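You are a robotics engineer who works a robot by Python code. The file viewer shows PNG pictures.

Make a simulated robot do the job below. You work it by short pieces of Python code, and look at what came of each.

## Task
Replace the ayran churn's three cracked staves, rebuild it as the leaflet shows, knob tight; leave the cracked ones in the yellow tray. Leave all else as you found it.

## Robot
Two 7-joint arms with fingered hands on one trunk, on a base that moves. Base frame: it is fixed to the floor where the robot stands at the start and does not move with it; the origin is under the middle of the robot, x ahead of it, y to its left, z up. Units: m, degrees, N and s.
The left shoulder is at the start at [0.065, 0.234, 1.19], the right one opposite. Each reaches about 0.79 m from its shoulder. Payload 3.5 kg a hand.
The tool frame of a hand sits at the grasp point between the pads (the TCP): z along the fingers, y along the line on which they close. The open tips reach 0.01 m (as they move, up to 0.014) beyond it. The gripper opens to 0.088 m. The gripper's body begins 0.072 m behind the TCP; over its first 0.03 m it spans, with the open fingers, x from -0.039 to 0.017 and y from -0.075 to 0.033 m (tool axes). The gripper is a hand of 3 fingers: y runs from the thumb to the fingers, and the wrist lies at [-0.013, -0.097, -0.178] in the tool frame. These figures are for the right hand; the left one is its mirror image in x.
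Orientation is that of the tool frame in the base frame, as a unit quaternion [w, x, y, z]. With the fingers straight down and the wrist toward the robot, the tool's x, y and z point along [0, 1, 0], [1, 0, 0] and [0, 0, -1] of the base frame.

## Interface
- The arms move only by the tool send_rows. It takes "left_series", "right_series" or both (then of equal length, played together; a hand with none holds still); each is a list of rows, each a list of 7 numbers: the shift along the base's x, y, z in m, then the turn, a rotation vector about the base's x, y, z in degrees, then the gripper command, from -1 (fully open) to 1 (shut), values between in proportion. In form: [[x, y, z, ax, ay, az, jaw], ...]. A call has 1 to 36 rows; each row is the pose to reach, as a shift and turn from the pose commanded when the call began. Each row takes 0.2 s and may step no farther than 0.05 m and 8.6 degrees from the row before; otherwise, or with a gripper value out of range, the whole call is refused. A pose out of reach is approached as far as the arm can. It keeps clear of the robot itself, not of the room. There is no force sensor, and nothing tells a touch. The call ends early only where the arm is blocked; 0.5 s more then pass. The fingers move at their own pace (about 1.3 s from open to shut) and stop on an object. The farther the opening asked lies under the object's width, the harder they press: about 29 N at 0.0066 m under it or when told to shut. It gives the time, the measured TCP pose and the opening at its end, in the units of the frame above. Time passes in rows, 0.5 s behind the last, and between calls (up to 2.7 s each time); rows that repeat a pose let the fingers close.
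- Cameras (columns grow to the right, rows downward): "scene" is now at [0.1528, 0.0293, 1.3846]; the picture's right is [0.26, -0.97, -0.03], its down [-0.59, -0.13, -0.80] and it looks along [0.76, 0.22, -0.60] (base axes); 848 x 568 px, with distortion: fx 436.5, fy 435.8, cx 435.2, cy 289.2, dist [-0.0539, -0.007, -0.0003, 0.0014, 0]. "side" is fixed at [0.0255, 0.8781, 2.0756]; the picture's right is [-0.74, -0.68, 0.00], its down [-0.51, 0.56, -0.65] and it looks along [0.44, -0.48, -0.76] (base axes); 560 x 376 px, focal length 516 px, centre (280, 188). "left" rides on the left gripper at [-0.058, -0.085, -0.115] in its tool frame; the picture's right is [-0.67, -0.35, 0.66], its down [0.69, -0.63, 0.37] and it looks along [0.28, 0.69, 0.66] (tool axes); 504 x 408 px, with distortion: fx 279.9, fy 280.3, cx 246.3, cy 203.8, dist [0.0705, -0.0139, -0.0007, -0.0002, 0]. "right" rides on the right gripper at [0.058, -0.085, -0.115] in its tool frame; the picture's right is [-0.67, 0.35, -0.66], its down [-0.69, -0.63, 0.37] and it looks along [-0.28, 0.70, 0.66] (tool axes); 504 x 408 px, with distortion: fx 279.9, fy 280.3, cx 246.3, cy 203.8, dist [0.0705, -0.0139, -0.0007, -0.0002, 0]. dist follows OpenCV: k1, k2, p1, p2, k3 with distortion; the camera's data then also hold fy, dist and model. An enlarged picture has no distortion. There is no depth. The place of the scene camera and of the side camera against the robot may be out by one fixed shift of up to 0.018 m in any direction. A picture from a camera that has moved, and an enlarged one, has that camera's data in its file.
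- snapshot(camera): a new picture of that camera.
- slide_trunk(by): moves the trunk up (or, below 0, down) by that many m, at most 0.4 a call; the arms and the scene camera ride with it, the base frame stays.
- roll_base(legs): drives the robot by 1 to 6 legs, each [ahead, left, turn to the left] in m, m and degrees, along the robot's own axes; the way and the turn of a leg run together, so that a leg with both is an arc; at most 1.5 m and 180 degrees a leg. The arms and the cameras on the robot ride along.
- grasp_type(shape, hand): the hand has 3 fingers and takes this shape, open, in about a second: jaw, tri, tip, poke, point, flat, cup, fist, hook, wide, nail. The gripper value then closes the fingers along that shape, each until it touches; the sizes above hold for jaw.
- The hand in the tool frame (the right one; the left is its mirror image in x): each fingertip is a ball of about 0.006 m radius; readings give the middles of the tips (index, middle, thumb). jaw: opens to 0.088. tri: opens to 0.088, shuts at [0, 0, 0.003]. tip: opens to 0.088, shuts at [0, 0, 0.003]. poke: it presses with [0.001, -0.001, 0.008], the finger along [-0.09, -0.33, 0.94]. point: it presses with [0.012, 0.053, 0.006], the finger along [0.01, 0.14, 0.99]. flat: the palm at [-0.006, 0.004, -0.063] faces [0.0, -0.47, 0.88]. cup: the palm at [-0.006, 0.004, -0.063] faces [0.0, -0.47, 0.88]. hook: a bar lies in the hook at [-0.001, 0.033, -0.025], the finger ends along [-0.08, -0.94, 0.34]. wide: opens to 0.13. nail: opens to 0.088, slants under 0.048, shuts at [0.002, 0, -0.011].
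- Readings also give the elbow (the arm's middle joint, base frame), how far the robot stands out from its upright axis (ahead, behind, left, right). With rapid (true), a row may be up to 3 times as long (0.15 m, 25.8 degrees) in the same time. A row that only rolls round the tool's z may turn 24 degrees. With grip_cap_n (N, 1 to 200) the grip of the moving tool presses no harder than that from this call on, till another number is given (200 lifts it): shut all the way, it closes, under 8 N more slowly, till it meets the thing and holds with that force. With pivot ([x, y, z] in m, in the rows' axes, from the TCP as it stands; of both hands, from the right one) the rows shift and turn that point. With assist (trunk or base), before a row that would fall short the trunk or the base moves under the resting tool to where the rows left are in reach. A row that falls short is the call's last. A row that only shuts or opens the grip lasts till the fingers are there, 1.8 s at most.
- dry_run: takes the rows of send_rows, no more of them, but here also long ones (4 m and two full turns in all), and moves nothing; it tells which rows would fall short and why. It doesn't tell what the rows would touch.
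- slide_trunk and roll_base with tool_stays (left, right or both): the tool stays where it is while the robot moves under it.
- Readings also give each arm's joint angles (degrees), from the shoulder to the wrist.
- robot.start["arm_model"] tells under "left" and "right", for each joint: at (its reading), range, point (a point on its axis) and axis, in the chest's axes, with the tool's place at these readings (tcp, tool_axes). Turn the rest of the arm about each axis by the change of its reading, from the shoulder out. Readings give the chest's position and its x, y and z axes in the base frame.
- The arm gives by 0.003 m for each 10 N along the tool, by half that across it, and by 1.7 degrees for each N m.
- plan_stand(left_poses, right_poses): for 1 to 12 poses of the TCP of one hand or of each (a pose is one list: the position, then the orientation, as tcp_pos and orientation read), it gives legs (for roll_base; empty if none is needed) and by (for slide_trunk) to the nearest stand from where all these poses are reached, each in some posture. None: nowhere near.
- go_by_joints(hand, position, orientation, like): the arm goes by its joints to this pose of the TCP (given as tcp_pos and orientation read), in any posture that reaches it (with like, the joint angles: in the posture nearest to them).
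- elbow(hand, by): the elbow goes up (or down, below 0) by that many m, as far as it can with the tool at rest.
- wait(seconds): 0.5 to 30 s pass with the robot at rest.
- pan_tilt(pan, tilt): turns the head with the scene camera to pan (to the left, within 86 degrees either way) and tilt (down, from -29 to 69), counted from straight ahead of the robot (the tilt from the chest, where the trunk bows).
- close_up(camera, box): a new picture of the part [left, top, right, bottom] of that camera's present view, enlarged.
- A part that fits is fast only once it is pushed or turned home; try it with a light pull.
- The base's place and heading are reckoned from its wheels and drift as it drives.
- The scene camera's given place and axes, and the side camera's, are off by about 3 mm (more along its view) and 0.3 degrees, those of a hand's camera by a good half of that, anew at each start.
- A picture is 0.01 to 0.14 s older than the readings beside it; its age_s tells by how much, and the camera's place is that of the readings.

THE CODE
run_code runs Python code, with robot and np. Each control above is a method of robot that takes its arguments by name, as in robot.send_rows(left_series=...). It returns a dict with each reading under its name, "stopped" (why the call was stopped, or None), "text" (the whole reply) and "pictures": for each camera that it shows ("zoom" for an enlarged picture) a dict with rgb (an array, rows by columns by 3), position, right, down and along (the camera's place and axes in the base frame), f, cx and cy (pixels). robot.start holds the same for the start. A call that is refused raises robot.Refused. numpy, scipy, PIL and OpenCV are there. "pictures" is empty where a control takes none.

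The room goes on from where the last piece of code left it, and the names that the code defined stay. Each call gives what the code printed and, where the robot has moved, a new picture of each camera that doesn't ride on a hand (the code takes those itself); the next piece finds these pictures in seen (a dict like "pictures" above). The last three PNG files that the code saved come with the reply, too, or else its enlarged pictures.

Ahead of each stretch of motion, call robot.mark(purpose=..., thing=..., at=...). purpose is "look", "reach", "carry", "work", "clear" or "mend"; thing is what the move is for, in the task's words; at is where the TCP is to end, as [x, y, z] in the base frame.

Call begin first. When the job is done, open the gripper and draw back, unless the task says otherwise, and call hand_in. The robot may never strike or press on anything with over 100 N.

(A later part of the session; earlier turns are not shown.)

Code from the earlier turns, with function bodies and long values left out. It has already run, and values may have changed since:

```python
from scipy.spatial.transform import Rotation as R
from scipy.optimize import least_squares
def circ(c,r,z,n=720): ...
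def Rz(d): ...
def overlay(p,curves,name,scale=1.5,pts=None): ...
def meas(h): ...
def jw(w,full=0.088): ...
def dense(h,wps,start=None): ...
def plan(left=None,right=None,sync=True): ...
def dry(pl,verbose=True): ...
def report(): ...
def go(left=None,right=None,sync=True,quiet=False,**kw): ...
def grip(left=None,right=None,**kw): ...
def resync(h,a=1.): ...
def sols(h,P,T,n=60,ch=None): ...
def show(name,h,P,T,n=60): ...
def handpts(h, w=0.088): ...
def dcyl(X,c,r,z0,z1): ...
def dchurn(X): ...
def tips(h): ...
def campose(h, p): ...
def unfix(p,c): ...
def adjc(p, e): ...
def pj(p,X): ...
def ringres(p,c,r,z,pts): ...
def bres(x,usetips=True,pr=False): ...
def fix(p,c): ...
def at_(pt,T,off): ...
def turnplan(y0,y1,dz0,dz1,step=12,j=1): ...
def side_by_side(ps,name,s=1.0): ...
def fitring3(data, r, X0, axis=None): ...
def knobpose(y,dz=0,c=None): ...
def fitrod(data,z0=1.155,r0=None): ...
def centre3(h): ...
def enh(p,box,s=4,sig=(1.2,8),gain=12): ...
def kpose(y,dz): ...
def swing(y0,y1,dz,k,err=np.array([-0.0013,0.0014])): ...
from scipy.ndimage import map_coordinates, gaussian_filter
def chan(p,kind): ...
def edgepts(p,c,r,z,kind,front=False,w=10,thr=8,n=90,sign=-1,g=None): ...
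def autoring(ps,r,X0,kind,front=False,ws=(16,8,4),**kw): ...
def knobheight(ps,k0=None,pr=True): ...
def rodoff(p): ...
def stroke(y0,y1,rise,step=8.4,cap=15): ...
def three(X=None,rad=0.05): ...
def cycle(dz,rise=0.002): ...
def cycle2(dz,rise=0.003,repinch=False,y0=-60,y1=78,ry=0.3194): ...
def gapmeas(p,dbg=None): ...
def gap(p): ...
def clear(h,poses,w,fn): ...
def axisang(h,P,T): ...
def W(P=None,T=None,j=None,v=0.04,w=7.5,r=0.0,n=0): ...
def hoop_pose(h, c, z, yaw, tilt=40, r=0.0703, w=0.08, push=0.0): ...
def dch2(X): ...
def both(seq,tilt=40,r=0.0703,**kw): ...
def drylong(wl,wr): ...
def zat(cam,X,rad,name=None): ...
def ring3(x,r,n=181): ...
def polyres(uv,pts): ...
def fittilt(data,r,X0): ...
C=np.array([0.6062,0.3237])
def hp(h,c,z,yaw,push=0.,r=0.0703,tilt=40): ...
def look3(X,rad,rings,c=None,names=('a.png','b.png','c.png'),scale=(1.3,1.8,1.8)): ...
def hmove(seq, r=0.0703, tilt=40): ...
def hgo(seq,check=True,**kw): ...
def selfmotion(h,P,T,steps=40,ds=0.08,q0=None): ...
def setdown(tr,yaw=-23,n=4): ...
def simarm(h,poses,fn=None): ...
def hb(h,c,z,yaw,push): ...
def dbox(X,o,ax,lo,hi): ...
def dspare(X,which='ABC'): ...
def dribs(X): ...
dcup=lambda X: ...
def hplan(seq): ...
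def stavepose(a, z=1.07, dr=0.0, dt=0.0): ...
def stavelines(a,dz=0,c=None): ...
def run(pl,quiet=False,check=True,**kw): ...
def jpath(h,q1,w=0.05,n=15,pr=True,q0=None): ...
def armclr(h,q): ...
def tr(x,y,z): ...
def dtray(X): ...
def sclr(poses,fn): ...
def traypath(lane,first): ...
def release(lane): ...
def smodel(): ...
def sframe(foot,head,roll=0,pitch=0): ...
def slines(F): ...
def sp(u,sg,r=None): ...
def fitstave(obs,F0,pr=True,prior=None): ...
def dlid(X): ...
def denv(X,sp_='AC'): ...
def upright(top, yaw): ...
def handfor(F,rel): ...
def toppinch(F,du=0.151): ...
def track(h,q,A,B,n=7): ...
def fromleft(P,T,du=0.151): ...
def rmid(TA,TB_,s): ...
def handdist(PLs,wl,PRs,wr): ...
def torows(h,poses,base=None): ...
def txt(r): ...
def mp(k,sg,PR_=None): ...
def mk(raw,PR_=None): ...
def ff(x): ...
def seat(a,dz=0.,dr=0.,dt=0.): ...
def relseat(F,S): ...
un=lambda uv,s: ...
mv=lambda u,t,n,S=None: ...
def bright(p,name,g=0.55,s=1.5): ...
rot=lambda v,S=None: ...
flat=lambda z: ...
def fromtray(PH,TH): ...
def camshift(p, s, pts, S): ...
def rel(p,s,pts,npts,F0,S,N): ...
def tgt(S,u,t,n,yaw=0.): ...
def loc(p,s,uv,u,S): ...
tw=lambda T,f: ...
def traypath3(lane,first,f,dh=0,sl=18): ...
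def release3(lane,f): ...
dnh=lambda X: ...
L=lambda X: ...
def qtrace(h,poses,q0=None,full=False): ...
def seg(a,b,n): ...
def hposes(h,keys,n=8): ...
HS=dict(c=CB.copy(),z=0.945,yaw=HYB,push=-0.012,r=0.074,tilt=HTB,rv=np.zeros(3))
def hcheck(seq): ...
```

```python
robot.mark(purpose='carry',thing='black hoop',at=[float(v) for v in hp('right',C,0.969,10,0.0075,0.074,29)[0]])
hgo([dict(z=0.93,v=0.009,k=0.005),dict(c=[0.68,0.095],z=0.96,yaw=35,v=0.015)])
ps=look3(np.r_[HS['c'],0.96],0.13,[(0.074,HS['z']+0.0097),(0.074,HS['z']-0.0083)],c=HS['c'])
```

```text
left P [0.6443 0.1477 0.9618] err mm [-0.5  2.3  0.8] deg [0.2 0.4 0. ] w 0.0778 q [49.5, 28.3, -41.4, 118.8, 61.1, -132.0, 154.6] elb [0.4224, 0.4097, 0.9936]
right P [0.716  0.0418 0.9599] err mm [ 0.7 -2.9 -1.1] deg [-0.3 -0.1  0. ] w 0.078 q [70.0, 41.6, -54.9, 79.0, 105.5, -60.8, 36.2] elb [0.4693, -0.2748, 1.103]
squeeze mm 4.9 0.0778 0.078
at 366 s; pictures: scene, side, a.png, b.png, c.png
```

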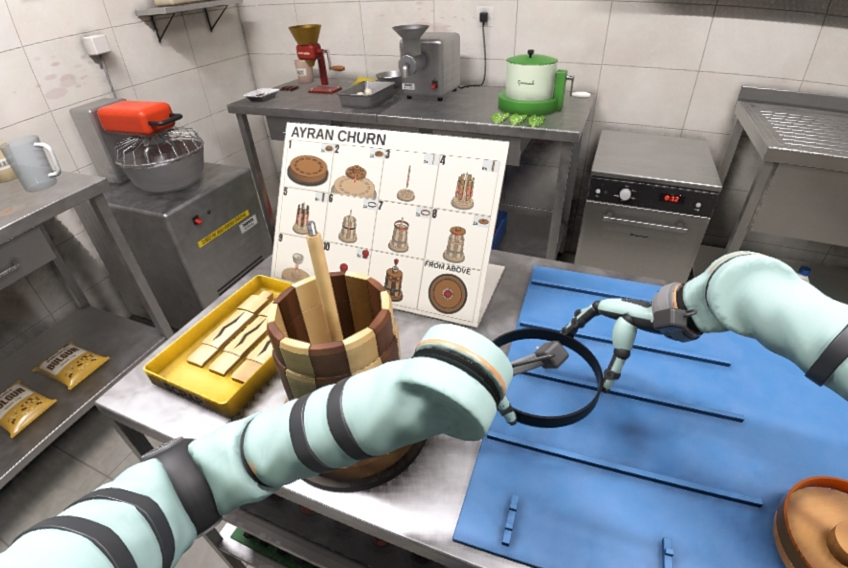

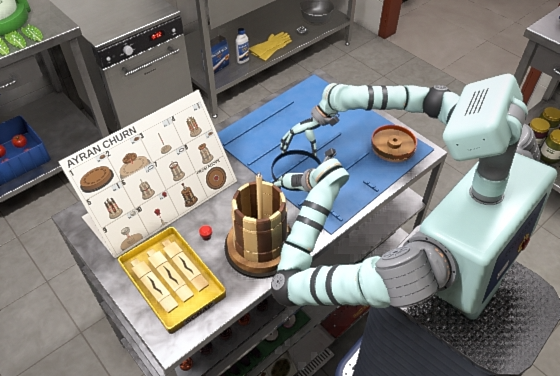

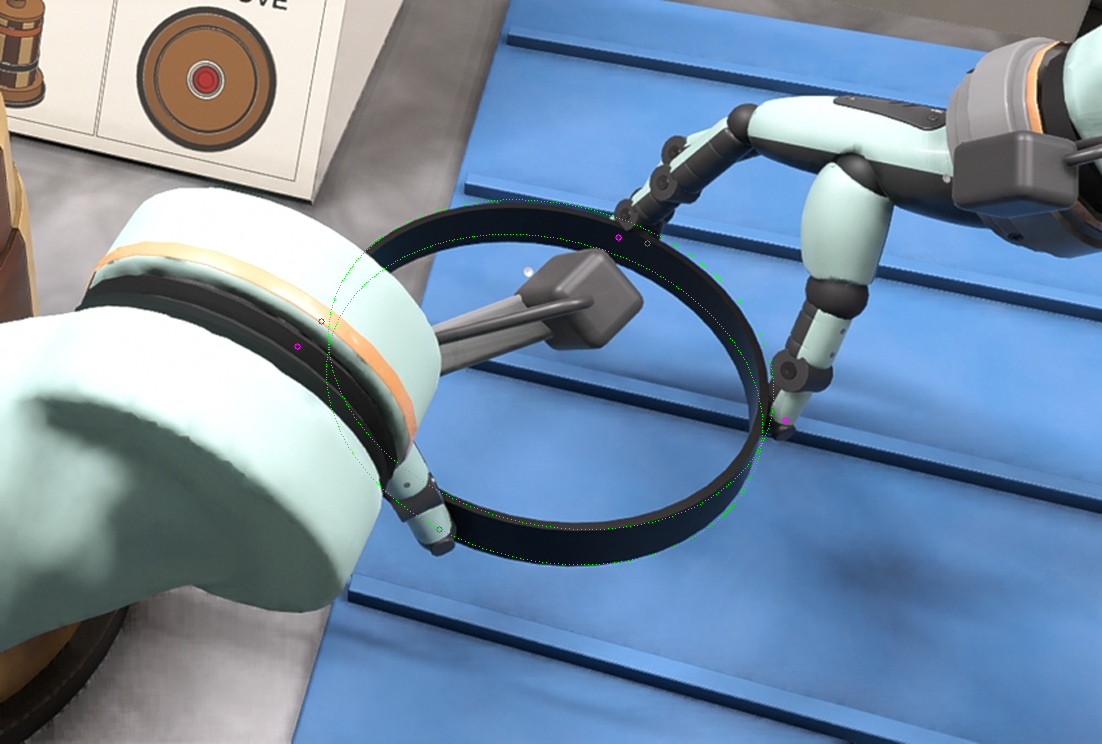

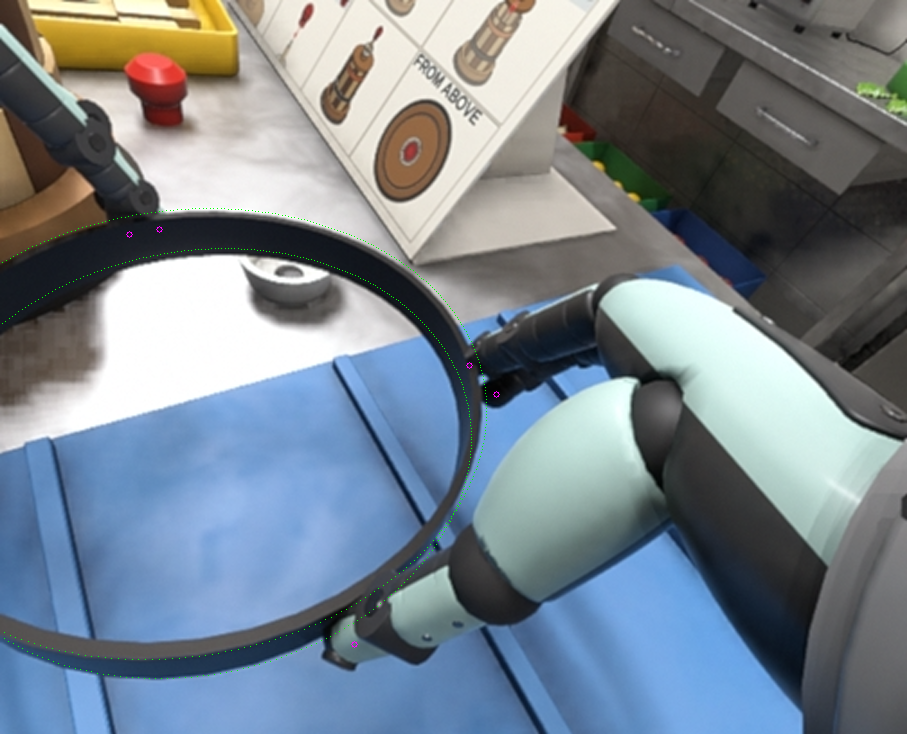

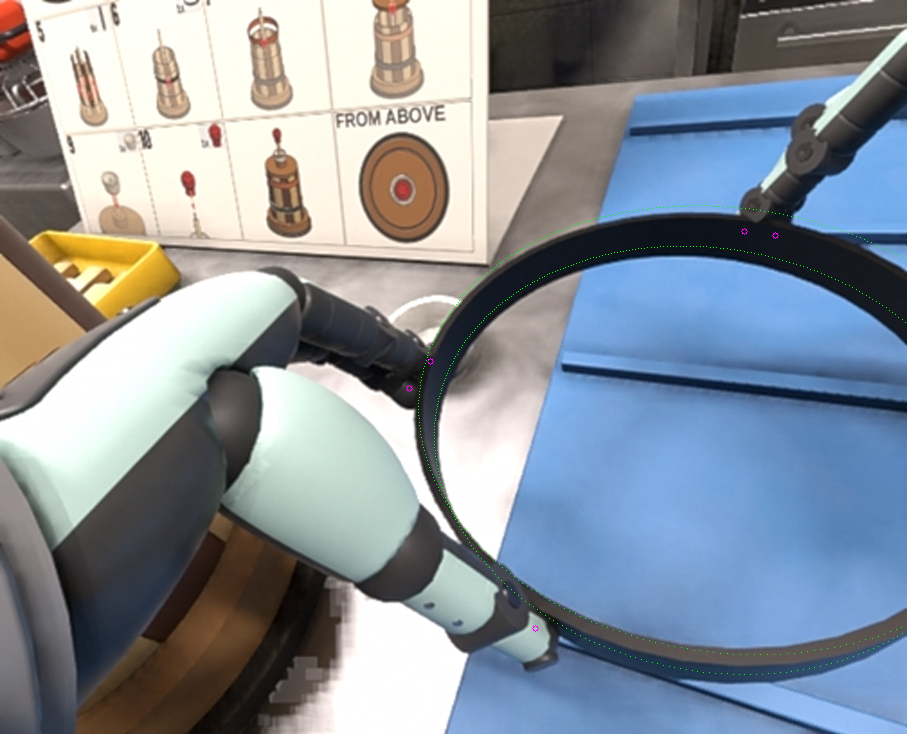

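```python
seq=[dict(c=[0.68,0.09],z=1.08,yaw=28,v=0.02,k=0.03),dict(c=[0.668,0.14],z=1.205,yaw=18,v=0.025,k=0.03),dict(c=C,z=1.218,yaw=10,v=0.025,k=0.012),dict(z=1.115,v=0.02)]
pl=hcheck(seq)
pl,s=hplan(seq)
# hoop's clearance to rod / barrel along the way
for (PL,_,_),(PR,_,_) in zip(pl['left'],pl['right']):
    c=(PL+PR)/2; ring=circ(c[:2],0.072,c[2]-0.01,120); print(np.round(c,3),round(float(dch2(ring).min()),3))
```

```text
25 ['every row is in reach']
left end [  40.   39.   24.  123.  122. -155.  114.] [0.38 0.49 1.  ] j6 -155.0 -133.0 j7 157.0 j4 123.0 j2 28.0 err 0.0 arm 0.017 hand 0.024
right end [108.  24. -74.  90.  87. -73. 122.] [ 0.5  -0.13  1.26] j6 -80.0 -62.0 j7 122.0 j4 90.0 j2 24.0 err 0.0 arm 0.141 hand 0.024
[0.68  0.094 0.98 ] 0.094
[0.68  0.093 1.   ] 0.1
[0.68  0.093 1.019] 0.101
[0.68  0.092 1.039] 0.101
[0.68  0.091 1.058] 0.102
[0.68  0.093 1.077] 0.102
[0.678 0.098 1.1  ] 0.099
[0.676 0.107 1.122] 0.094
[0.674 0.116 1.145] 0.095
[0.672 0.125 1.167] 0.102
[0.669 0.134 1.189] 0.113
[0.665 0.149 1.203] 0.105
[0.658 0.169 1.208] 0.085
[0.65  0.192 1.21 ] 0.061
[0.643 0.215 1.211] 0.038
[0.635 0.238 1.213] 0.019
[0.627 0.261 1.215] 0.018
[0.62  0.284 1.216] 0.03
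[0.612 0.307 1.218] 0.052
[0.607 0.323 1.212] 0.066
[0.606 0.324 1.194] 0.065
[0.606 0.324 1.174] 0.065
[0.606 0.324 1.155] 0.061
[0.606 0.324 1.135] 0.042
[0.606 0.324 1.116] 0.023
at 366 s; pictures: scene, side
```

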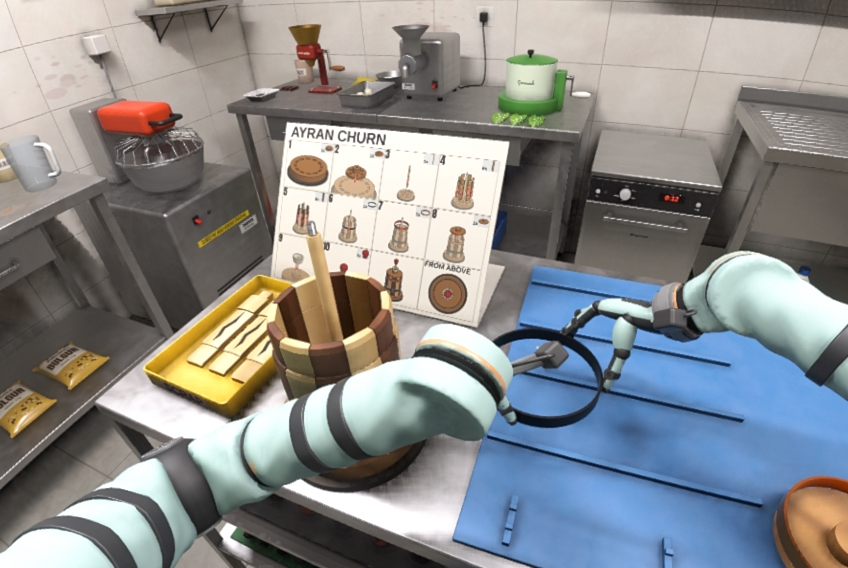

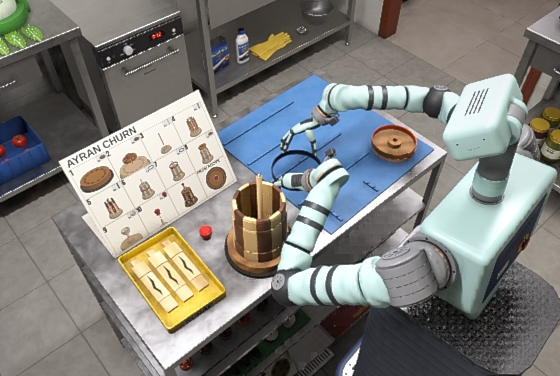

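```python
seq=[dict(c=[0.68,0.09],z=1.08,yaw=28,v=0.02,k=0.03),dict(c=[0.668,0.14],z=1.21,yaw=18,v=0.025,k=0.03),dict(c=C,z=1.22,yaw=10,v=0.025,k=0.012),dict(z=1.115,v=0.02)]
hgo(seq)
ps=look3(np.r_[C,1.10],0.13,[(0.074,HS['z']+0.0097),(0.066,1.084)])
```

```text
left P [0.5947 0.389  1.1173] err mm [-0.9  4.7  1.3] deg [0.3 0.1 0.4] w 0.0784 q [36.2, 48.7, 20.2, 123.7, 115.2, -137.5, 106.3] elb [0.3513, 0.5328, 1.0208]
right P [0.617  0.2624 1.1162] err mm [ 0.  -0.8  0.2] deg [-0.4  0.1  0. ] w 0.0734 q [108.3, 24.7, -73.3, 91.0, 87.4, -74.2, 121.8] elb [0.497, -0.1331, 1.2652]
squeeze mm 5.6 0.0784 0.0734
at 373 s; pictures: scene, side, a.png, b.png, c.png
```

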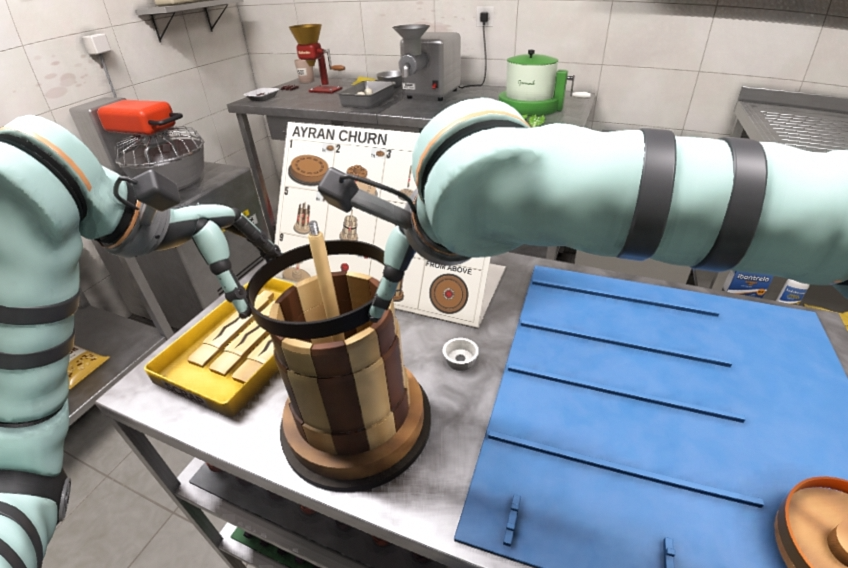

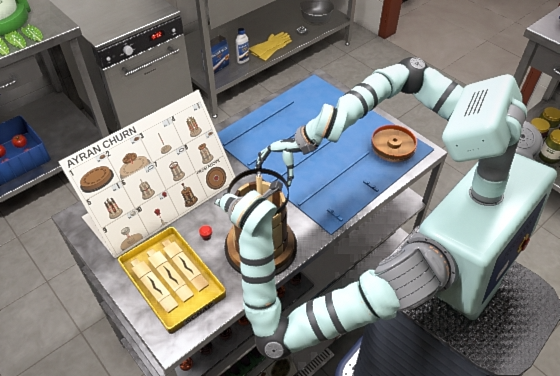

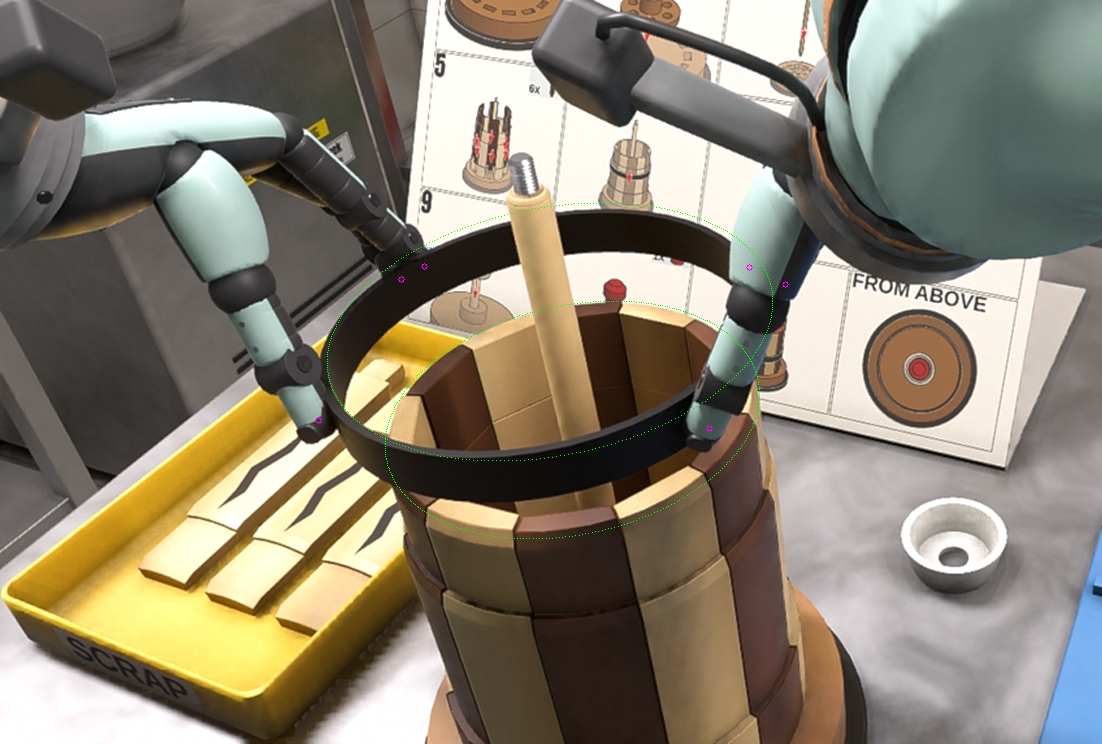

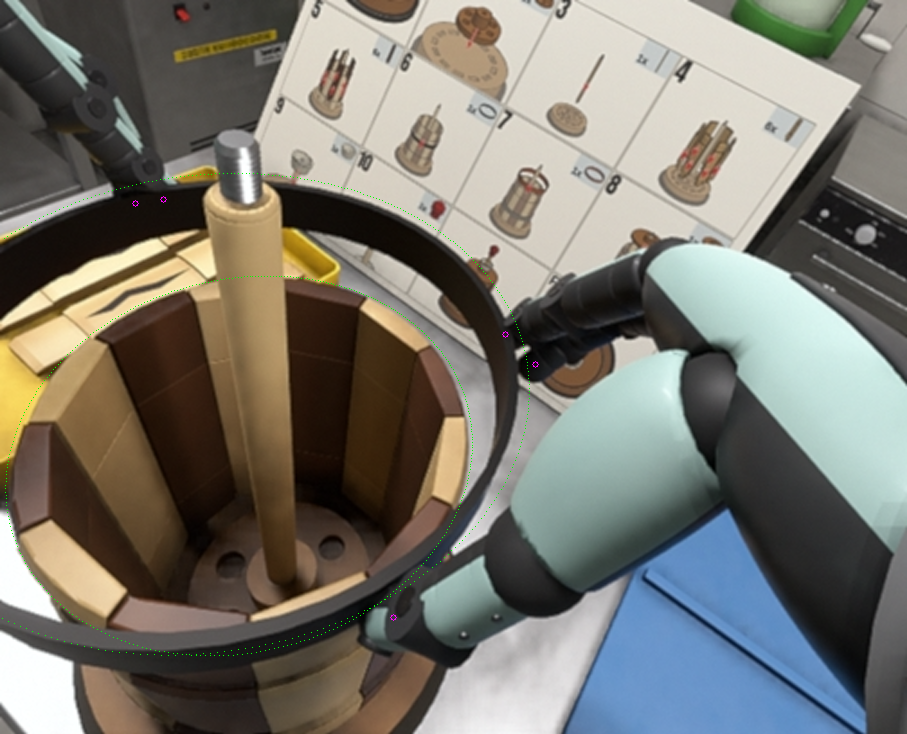

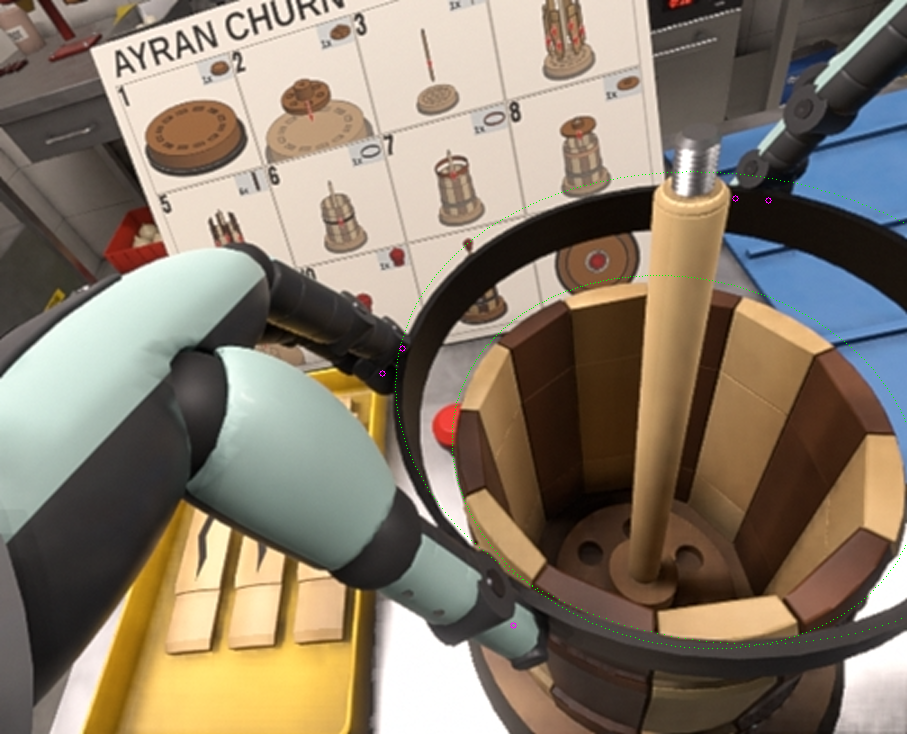

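```python
for p,n,s in zip(ps,('a.png','b.png','c.png'),(1.3,2,2)): bright(p,n,0.55,s)
print(tips('left'),tips('right'))
```

```text
[[0.6378 0.396  1.1135]
 [0.6337 0.4048 1.1088]
 [0.548  0.3804 1.1146]] [[0.6618 0.2746 1.1153]
 [0.6633 0.2615 1.1086]
 [0.5718 0.2555 1.1158]]
at 373 s; pictures: a.png, b.png, c.png
```

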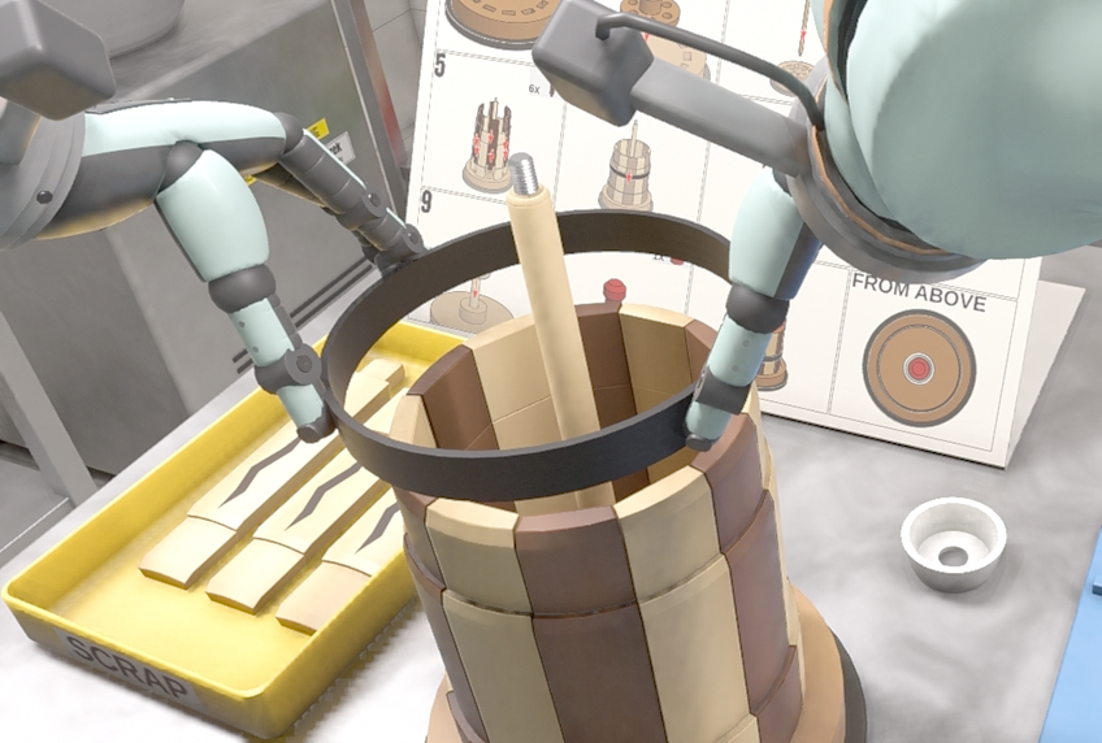

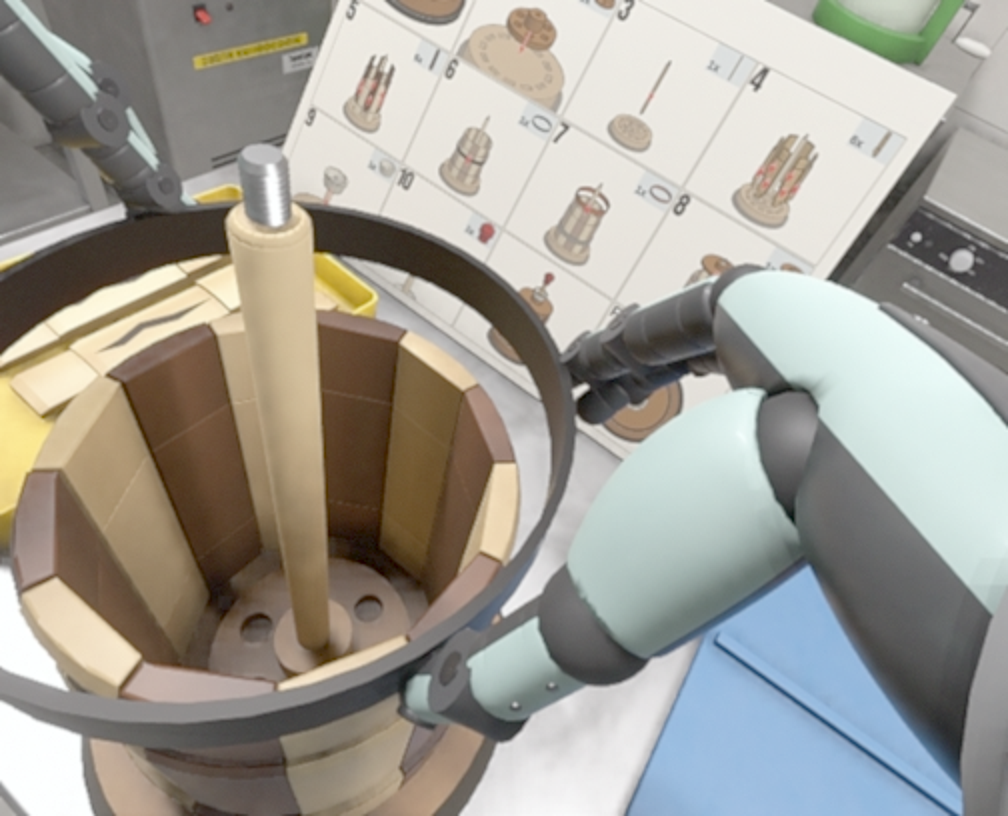

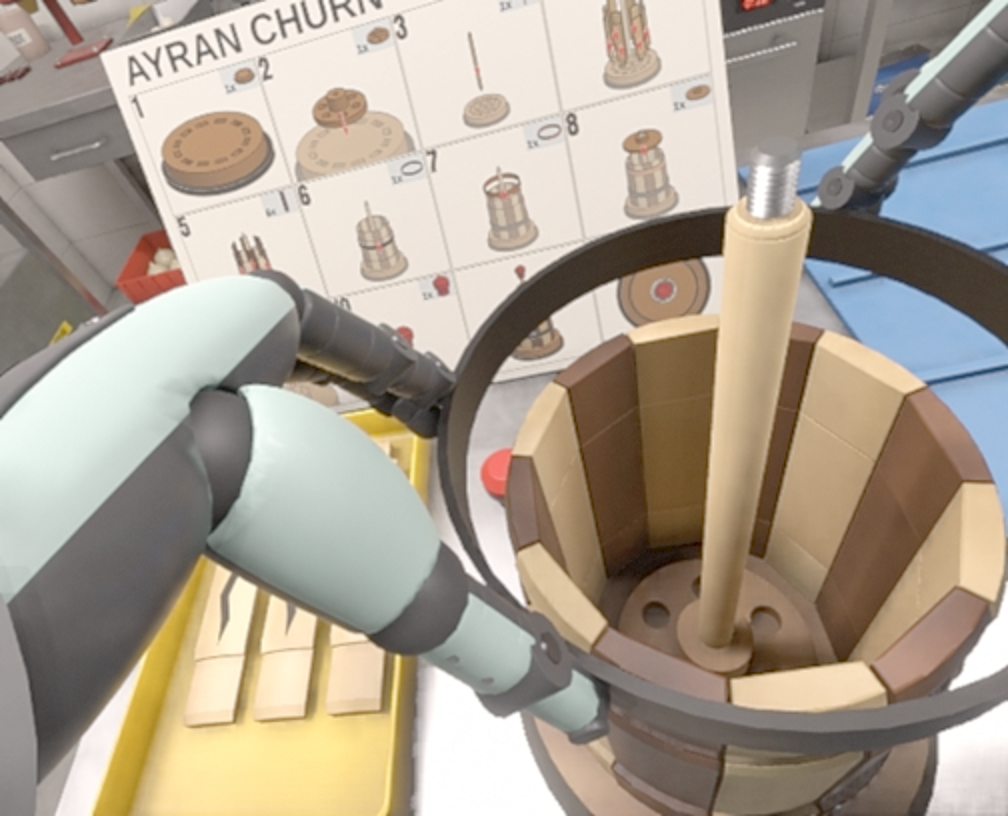

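```python
def edgeT(p,x,r,w=8,thr=10,n=120,g=None,maxfront=0.05):
    X=ring3(x,r,n+1)[:-1]; nrm=(X-x[:3])/r
    uv=pj(p,X); tv=np.roll(uv,-1,0)-np.roll(uv,1,0); nv=np.c_[tv[:,1],-tv[:,0]]; nv/=np.linalg.norm(nv,axis=1)[:,None]
    if ((uv-uv.mean(0))*nv).sum()<0: nv=-nv
    if g is None: g=np.asarray(p['rgb']).astype(float).max(2)
    s=np.arange(-w,w+.01,.5); out=[]
    for i in range(n):
        v=p['position']-X[i]; v/=np.linalg.norm(v)
        if nrm[i]@v>maxfront: continue
        q=uv[i]+s[:,None]*nv[i]
        if q.min()<1 or q[:,0].max()>g.shape[1]-2 or q[:,1].max()>g.shape[0]-2: continue
        a=map_coordinates(g,[q[:,1],q[:,0]],order=1); d=np.gradient(a,.5); k=d.argmax()
        if d[k]<thr or k<2 or k>len(s)-3: continue
        ww=np.clip(d[k-2:k+3],0,None); out.append(uv[i]+nv[i]*(s[k-2:k+3]@ww/ww.sum()))
    return np.array(out).reshape(-1,2)
def sc(pts,s): return (np.array(pts,float)+.5)/s-.5
data=[(ps[0],sc([(450,240),(500,223),(600,209),(650,212),(700,224),(321,355),(400,448),(500,461),(600,443),(660,414)],1.3)),
      (ps[1],sc([(60,238),(350,210),(430,233),(500,277),(550,335),(574,420),(200,747),(100,738),(20,712)],2)),
      (ps[2],sc([(520,288),(600,236),(680,212),(880,217),(960,243),(447,400),(440,460),(750,752),(850,752),(950,727)],2))]
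X,tl,res=fittilt(data,0.074,np.r_[C,1.125]); print(X,X[:2]-C,tl,res)
x=np.r_[X,np.radians(tl)]
for p,n,s in zip(ps,('a.png','b.png','c.png'),(1.3,2,2)): overlay(p,[ring3(x,0.074,400),circ(C,0.066,1.084,400)],n,s)
for p,d in data:
    X1,tl1,res=fittilt([(p,d)],0.074,X); print(X1,tl1,np.abs(res).max())
```

```text
[0.6025 0.3254 1.125 ] [-0.0037  0.0017] [-1.9154  1.0528] [-0.  -0.3 -0.5 -0.5 -0.7  0.8  1.7  0.2  0.   1.6 -0.  -0.3 -0.8 -0.4 -0.2  0.8 -2.4 -0.3  2.2  1.1  0.6  1.   2.8  3.7  1.   0.6 -4.9 -2.7  0.9]
[0.605  0.3264 1.1238] [-2.0003  0.808 ] 1.0
[0.6045 0.3238 1.1206] [ 2.3096 -1.7027] 1.1
[0.6039 0.3291 1.1165] [-5.7969 -3.756 ] 0.5
at 373 s; pictures: a.png, b.png, c.png
```

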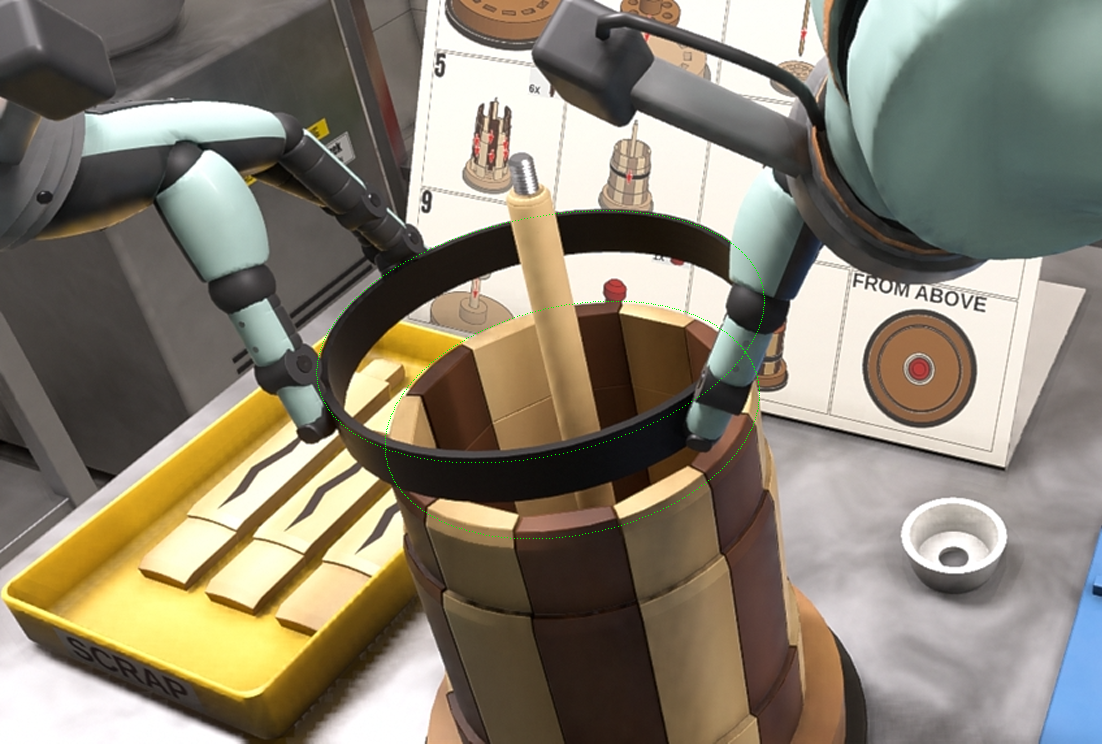

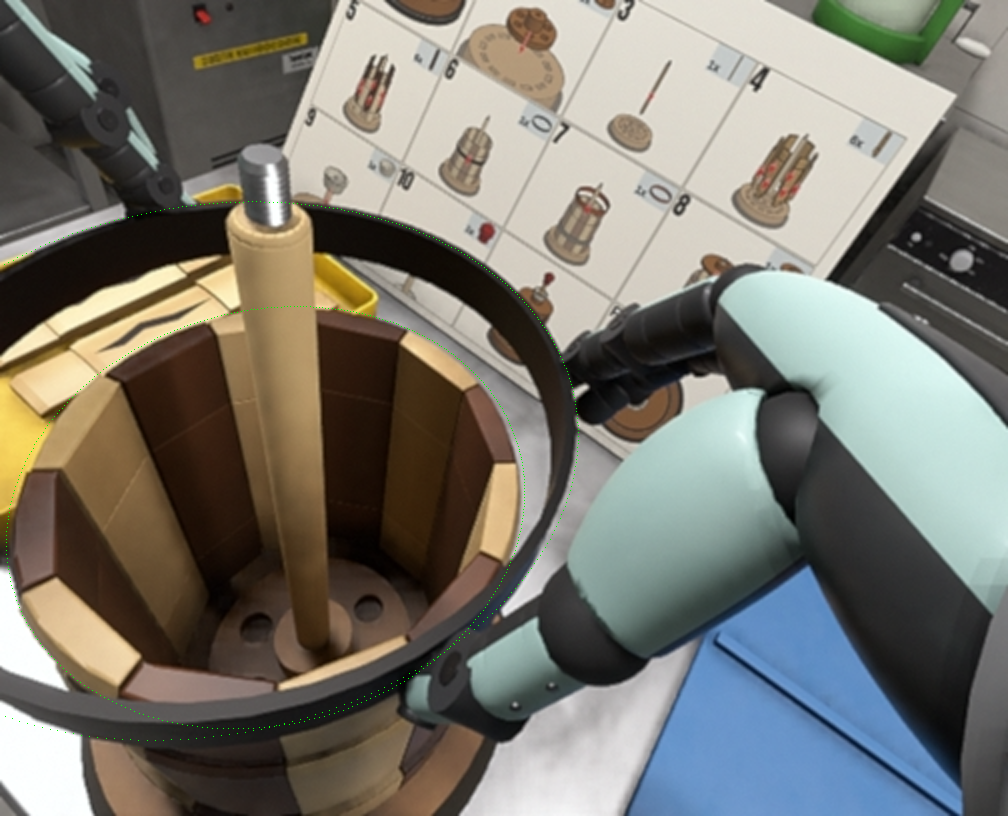

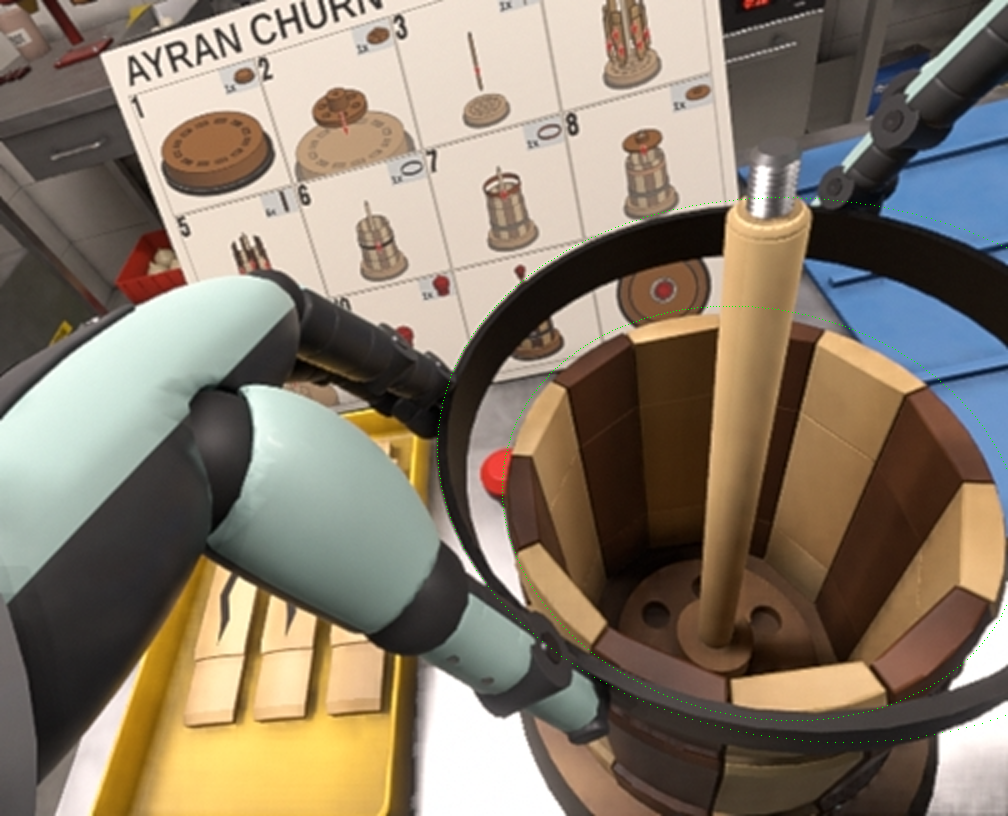

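```python
hgo([dict(c=C+[0.002,-0.002],z=1.10,rv=np.radians([1.3,-0.8,0]),v=0.008,k=0.004),dict(z=1.068,v=0.008)])
ps=[zat(cam,np.r_[C,1.07],0.10) for cam in('scene','right','left')]
for p,n,s in zip(ps,('a.png','b.png','c.png'),(1.3,2,2)): bright(p,n,0.6,s)
print(tips('left'),tips('right'))
```

```text
left P [0.5975 0.3878 1.0708] err mm [-0.1  5.6  0.6] deg [0.2 0.5 0.4] w 0.0783 q [31.4, 39.2, 21.6, 126.0, 106.3, -138.1, 99.1] elb [0.3427, 0.5021, 0.9767]
right P [0.6198 0.2602 1.0675] err mm [ 0.8 -1.  -0.2] deg [-0.3  0.4  0.2] w 0.0735 q [102.4, 23.9, -75.9, 93.5, 77.3, -70.6, 125.0] elb [0.5061, -0.1379, 1.2275]
squeeze mm 6.6 0.0783 0.0735
[[0.6421 0.3943 1.0689]
 [0.6365 0.4037 1.0629]
 [0.5506 0.3793 1.0677]] [[0.6646 0.2725 1.0673]
 [0.6662 0.2596 1.0602]
 [0.5758 0.2544 1.0667]]
at 375 s; pictures: scene, side, a.png, b.png, c.png
```

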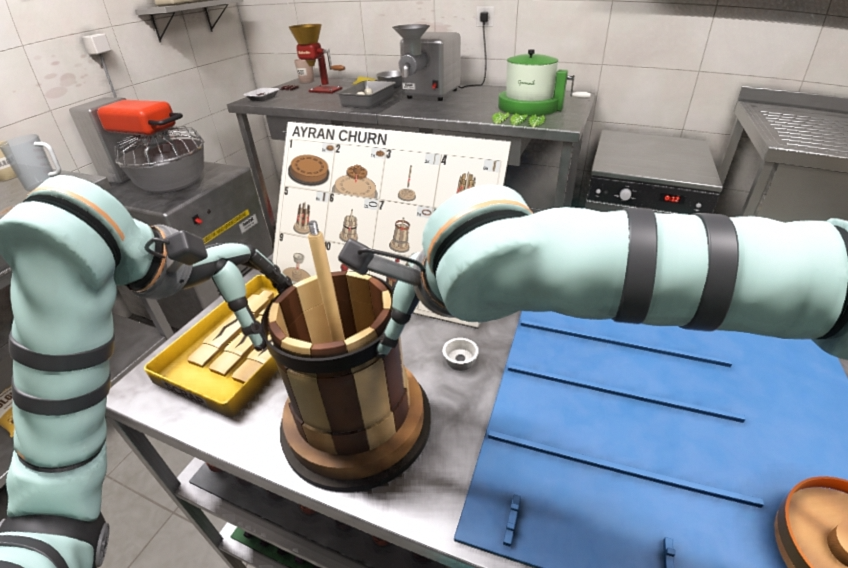

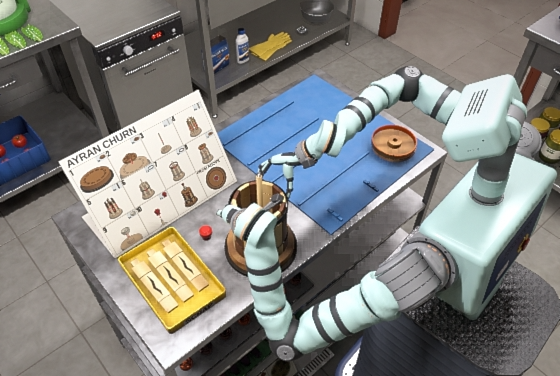

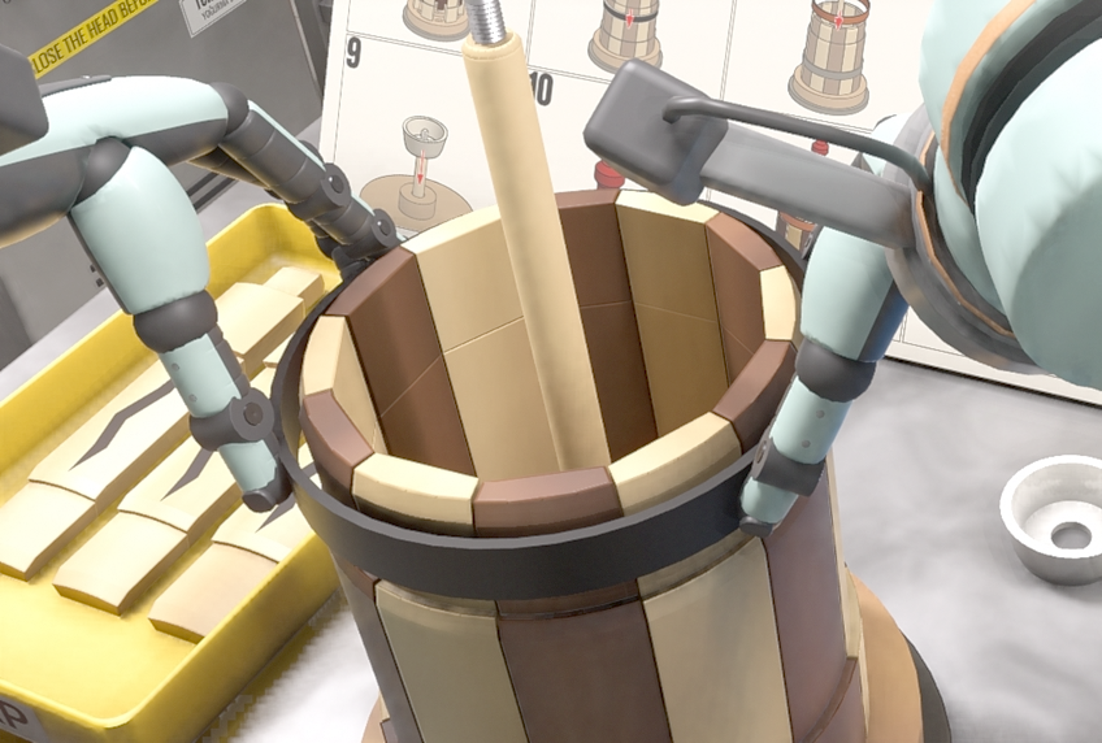

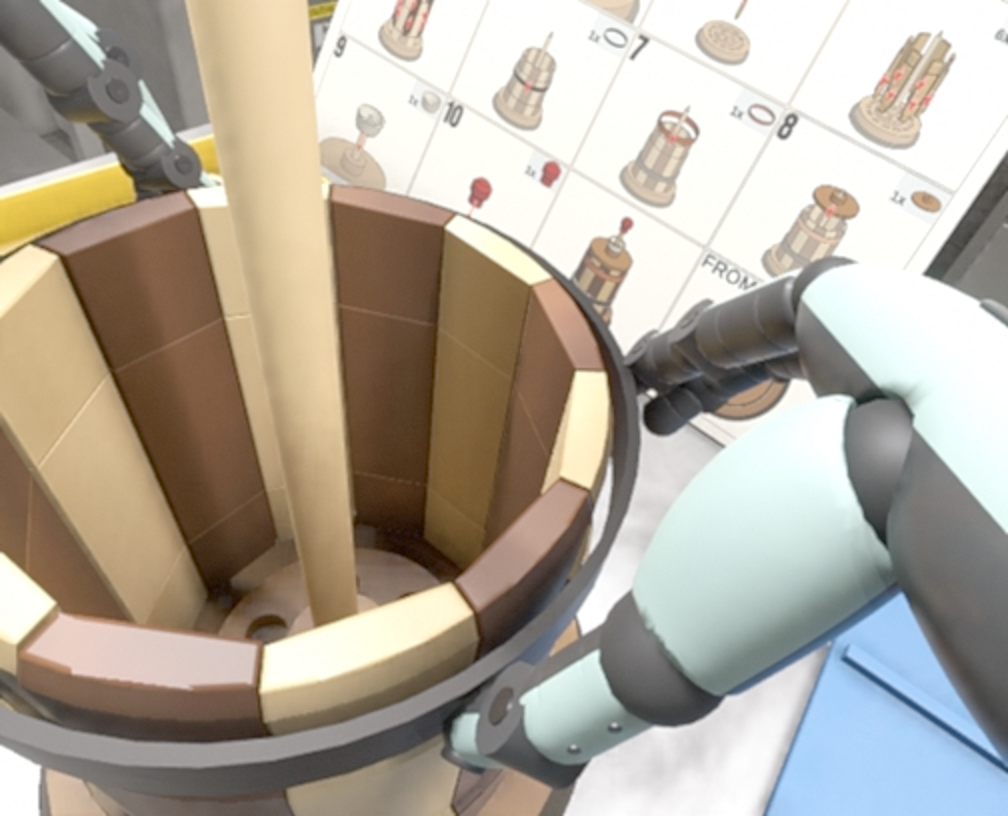

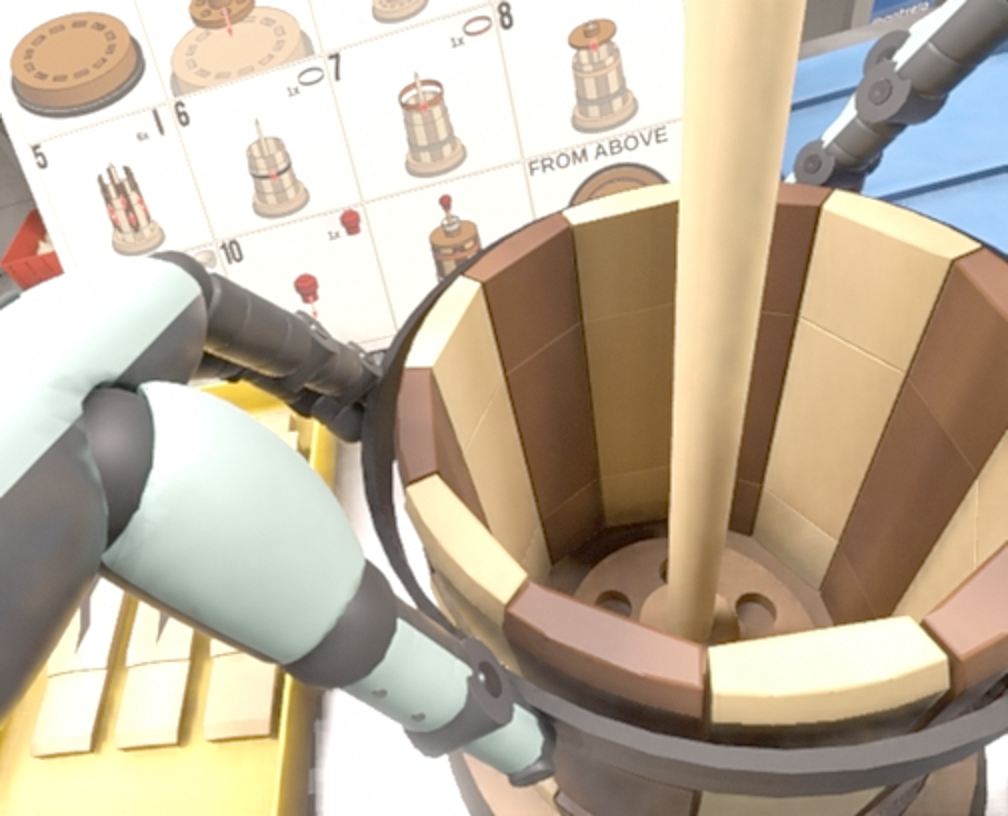

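```python
def camfit(p,angs,pts,rin=None,z=1.084):
    def mod(x):
        q=dict(p); M=R.from_rotvec(x[:3]).as_matrix()
        for k in('right','down','along'): q[k]=M@np.array(p[k])
        q['position']=np.array(p['position'])+x[3:6]; return q
    def f(x):
        a=np.radians(np.array(angs)+x[7]); X=np.c_[C[0]+x[6]*np.cos(a),C[1]+x[6]*np.sin(a),0*a+z]
        return np.r_[(pj(mod(x),X)-pts).ravel(),x[:3]/0.01,x[3:6]/0.002,x[7]/2, 0 if rin is None else (x[6]-rin)/1e-4]
    s=least_squares(f,[0,0,0,0,0,0,0.057,0],x_scale=[.01]*3+[.001]*4+[1]); return mod(s.x),s.x,np.abs(s.fun[:-8]).max()
cor=[([188,218,248,278,308,338,8,68,98,128,158],sc([(478,479),(609,466),(713,412),(766,340),(760,272),(707,223),(616,204),(414,252),(346,318),(329,392),(375,452)],1.3)),
     ([98,68,38,8,338,308,278,248,218,188],sc([(63,256),(197,206),(332,203),(446,225),(532,286),(574,372),(560,479),(456,582),(262,643),(55,610)],2)),
     ([158,188,128,98,68,38,8,308,278],sc([(708,646),(916,617),(528,579),(438,474),(433,370),(482,281),(570,225),(823,206),(955,259)],2))]
pc=[]
for p,(a,pt) in zip(ps,cor):
    q,x,e=camfit(p,a,pt); pc.append(q); print(np.round(np.degrees(x[:3]),2),np.round(x[3:7]*1000,1),round(x[7],2),round(e,1))
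data=[(pc[0],sc([(290,350),(273,400),(283,450),(330,503),(400,535),(500,549),(600,534),(700,491),(750,215),(790,243)],1.3)),
      (pc[1],sc([(560,273),(605,325),(630,372),(639,440),(100,757),(200,766),(300,752),(400,722),(470,688)],2)),
      (pc[2],sc([(480,255),(430,293),(392,345),(365,420),(365,480),(600,737),(700,765),(800,773),(900,760),(980,730)],2))]
X,tl,res=fittilt(data,0.074,np.r_[C,1.078]); print(X,np.round((X[:2]-C)*1000,1),tl,res)
x=np.r_[X,np.radians(tl)]
for p,n,s in zip(pc,('a.png','b.png','c.png'),(1.3,2,2)): overlay(p,[ring3(x,0.074,400),ring3(x,0.071,400),circ(C,0.066,1.084,400)],n,s)
```

```text
[ 0.19 -0.21 -0.08] [-1.4 -1.1 -2.4 57.6] 0.17 2.3
[ 0.1  -0.01  0.04] [-0.7 -0.1 -0.5 57. ] 0.25 1.9
[ 0.12  0.14 -0.12] [-0.2 -0.6  0.1 56.9] 0.41 1.2
[0.6087 0.325  1.0748] [2.5 1.3] [-0.9058  1.0013] [-0.1 -0.1  0.9  1.1  0.5 -0.6 -0.3  1.  -1.1 -0.1 -0.1  0.6  0.6  1.4 -0.3 -0.7  0.   0.3  0.4  0.1 -0.4  0.1  0.4  0.9  0.2 -0.2 -0.4 -0.1  0.9]
at 375 s; pictures: a.png, b.png, c.png
```

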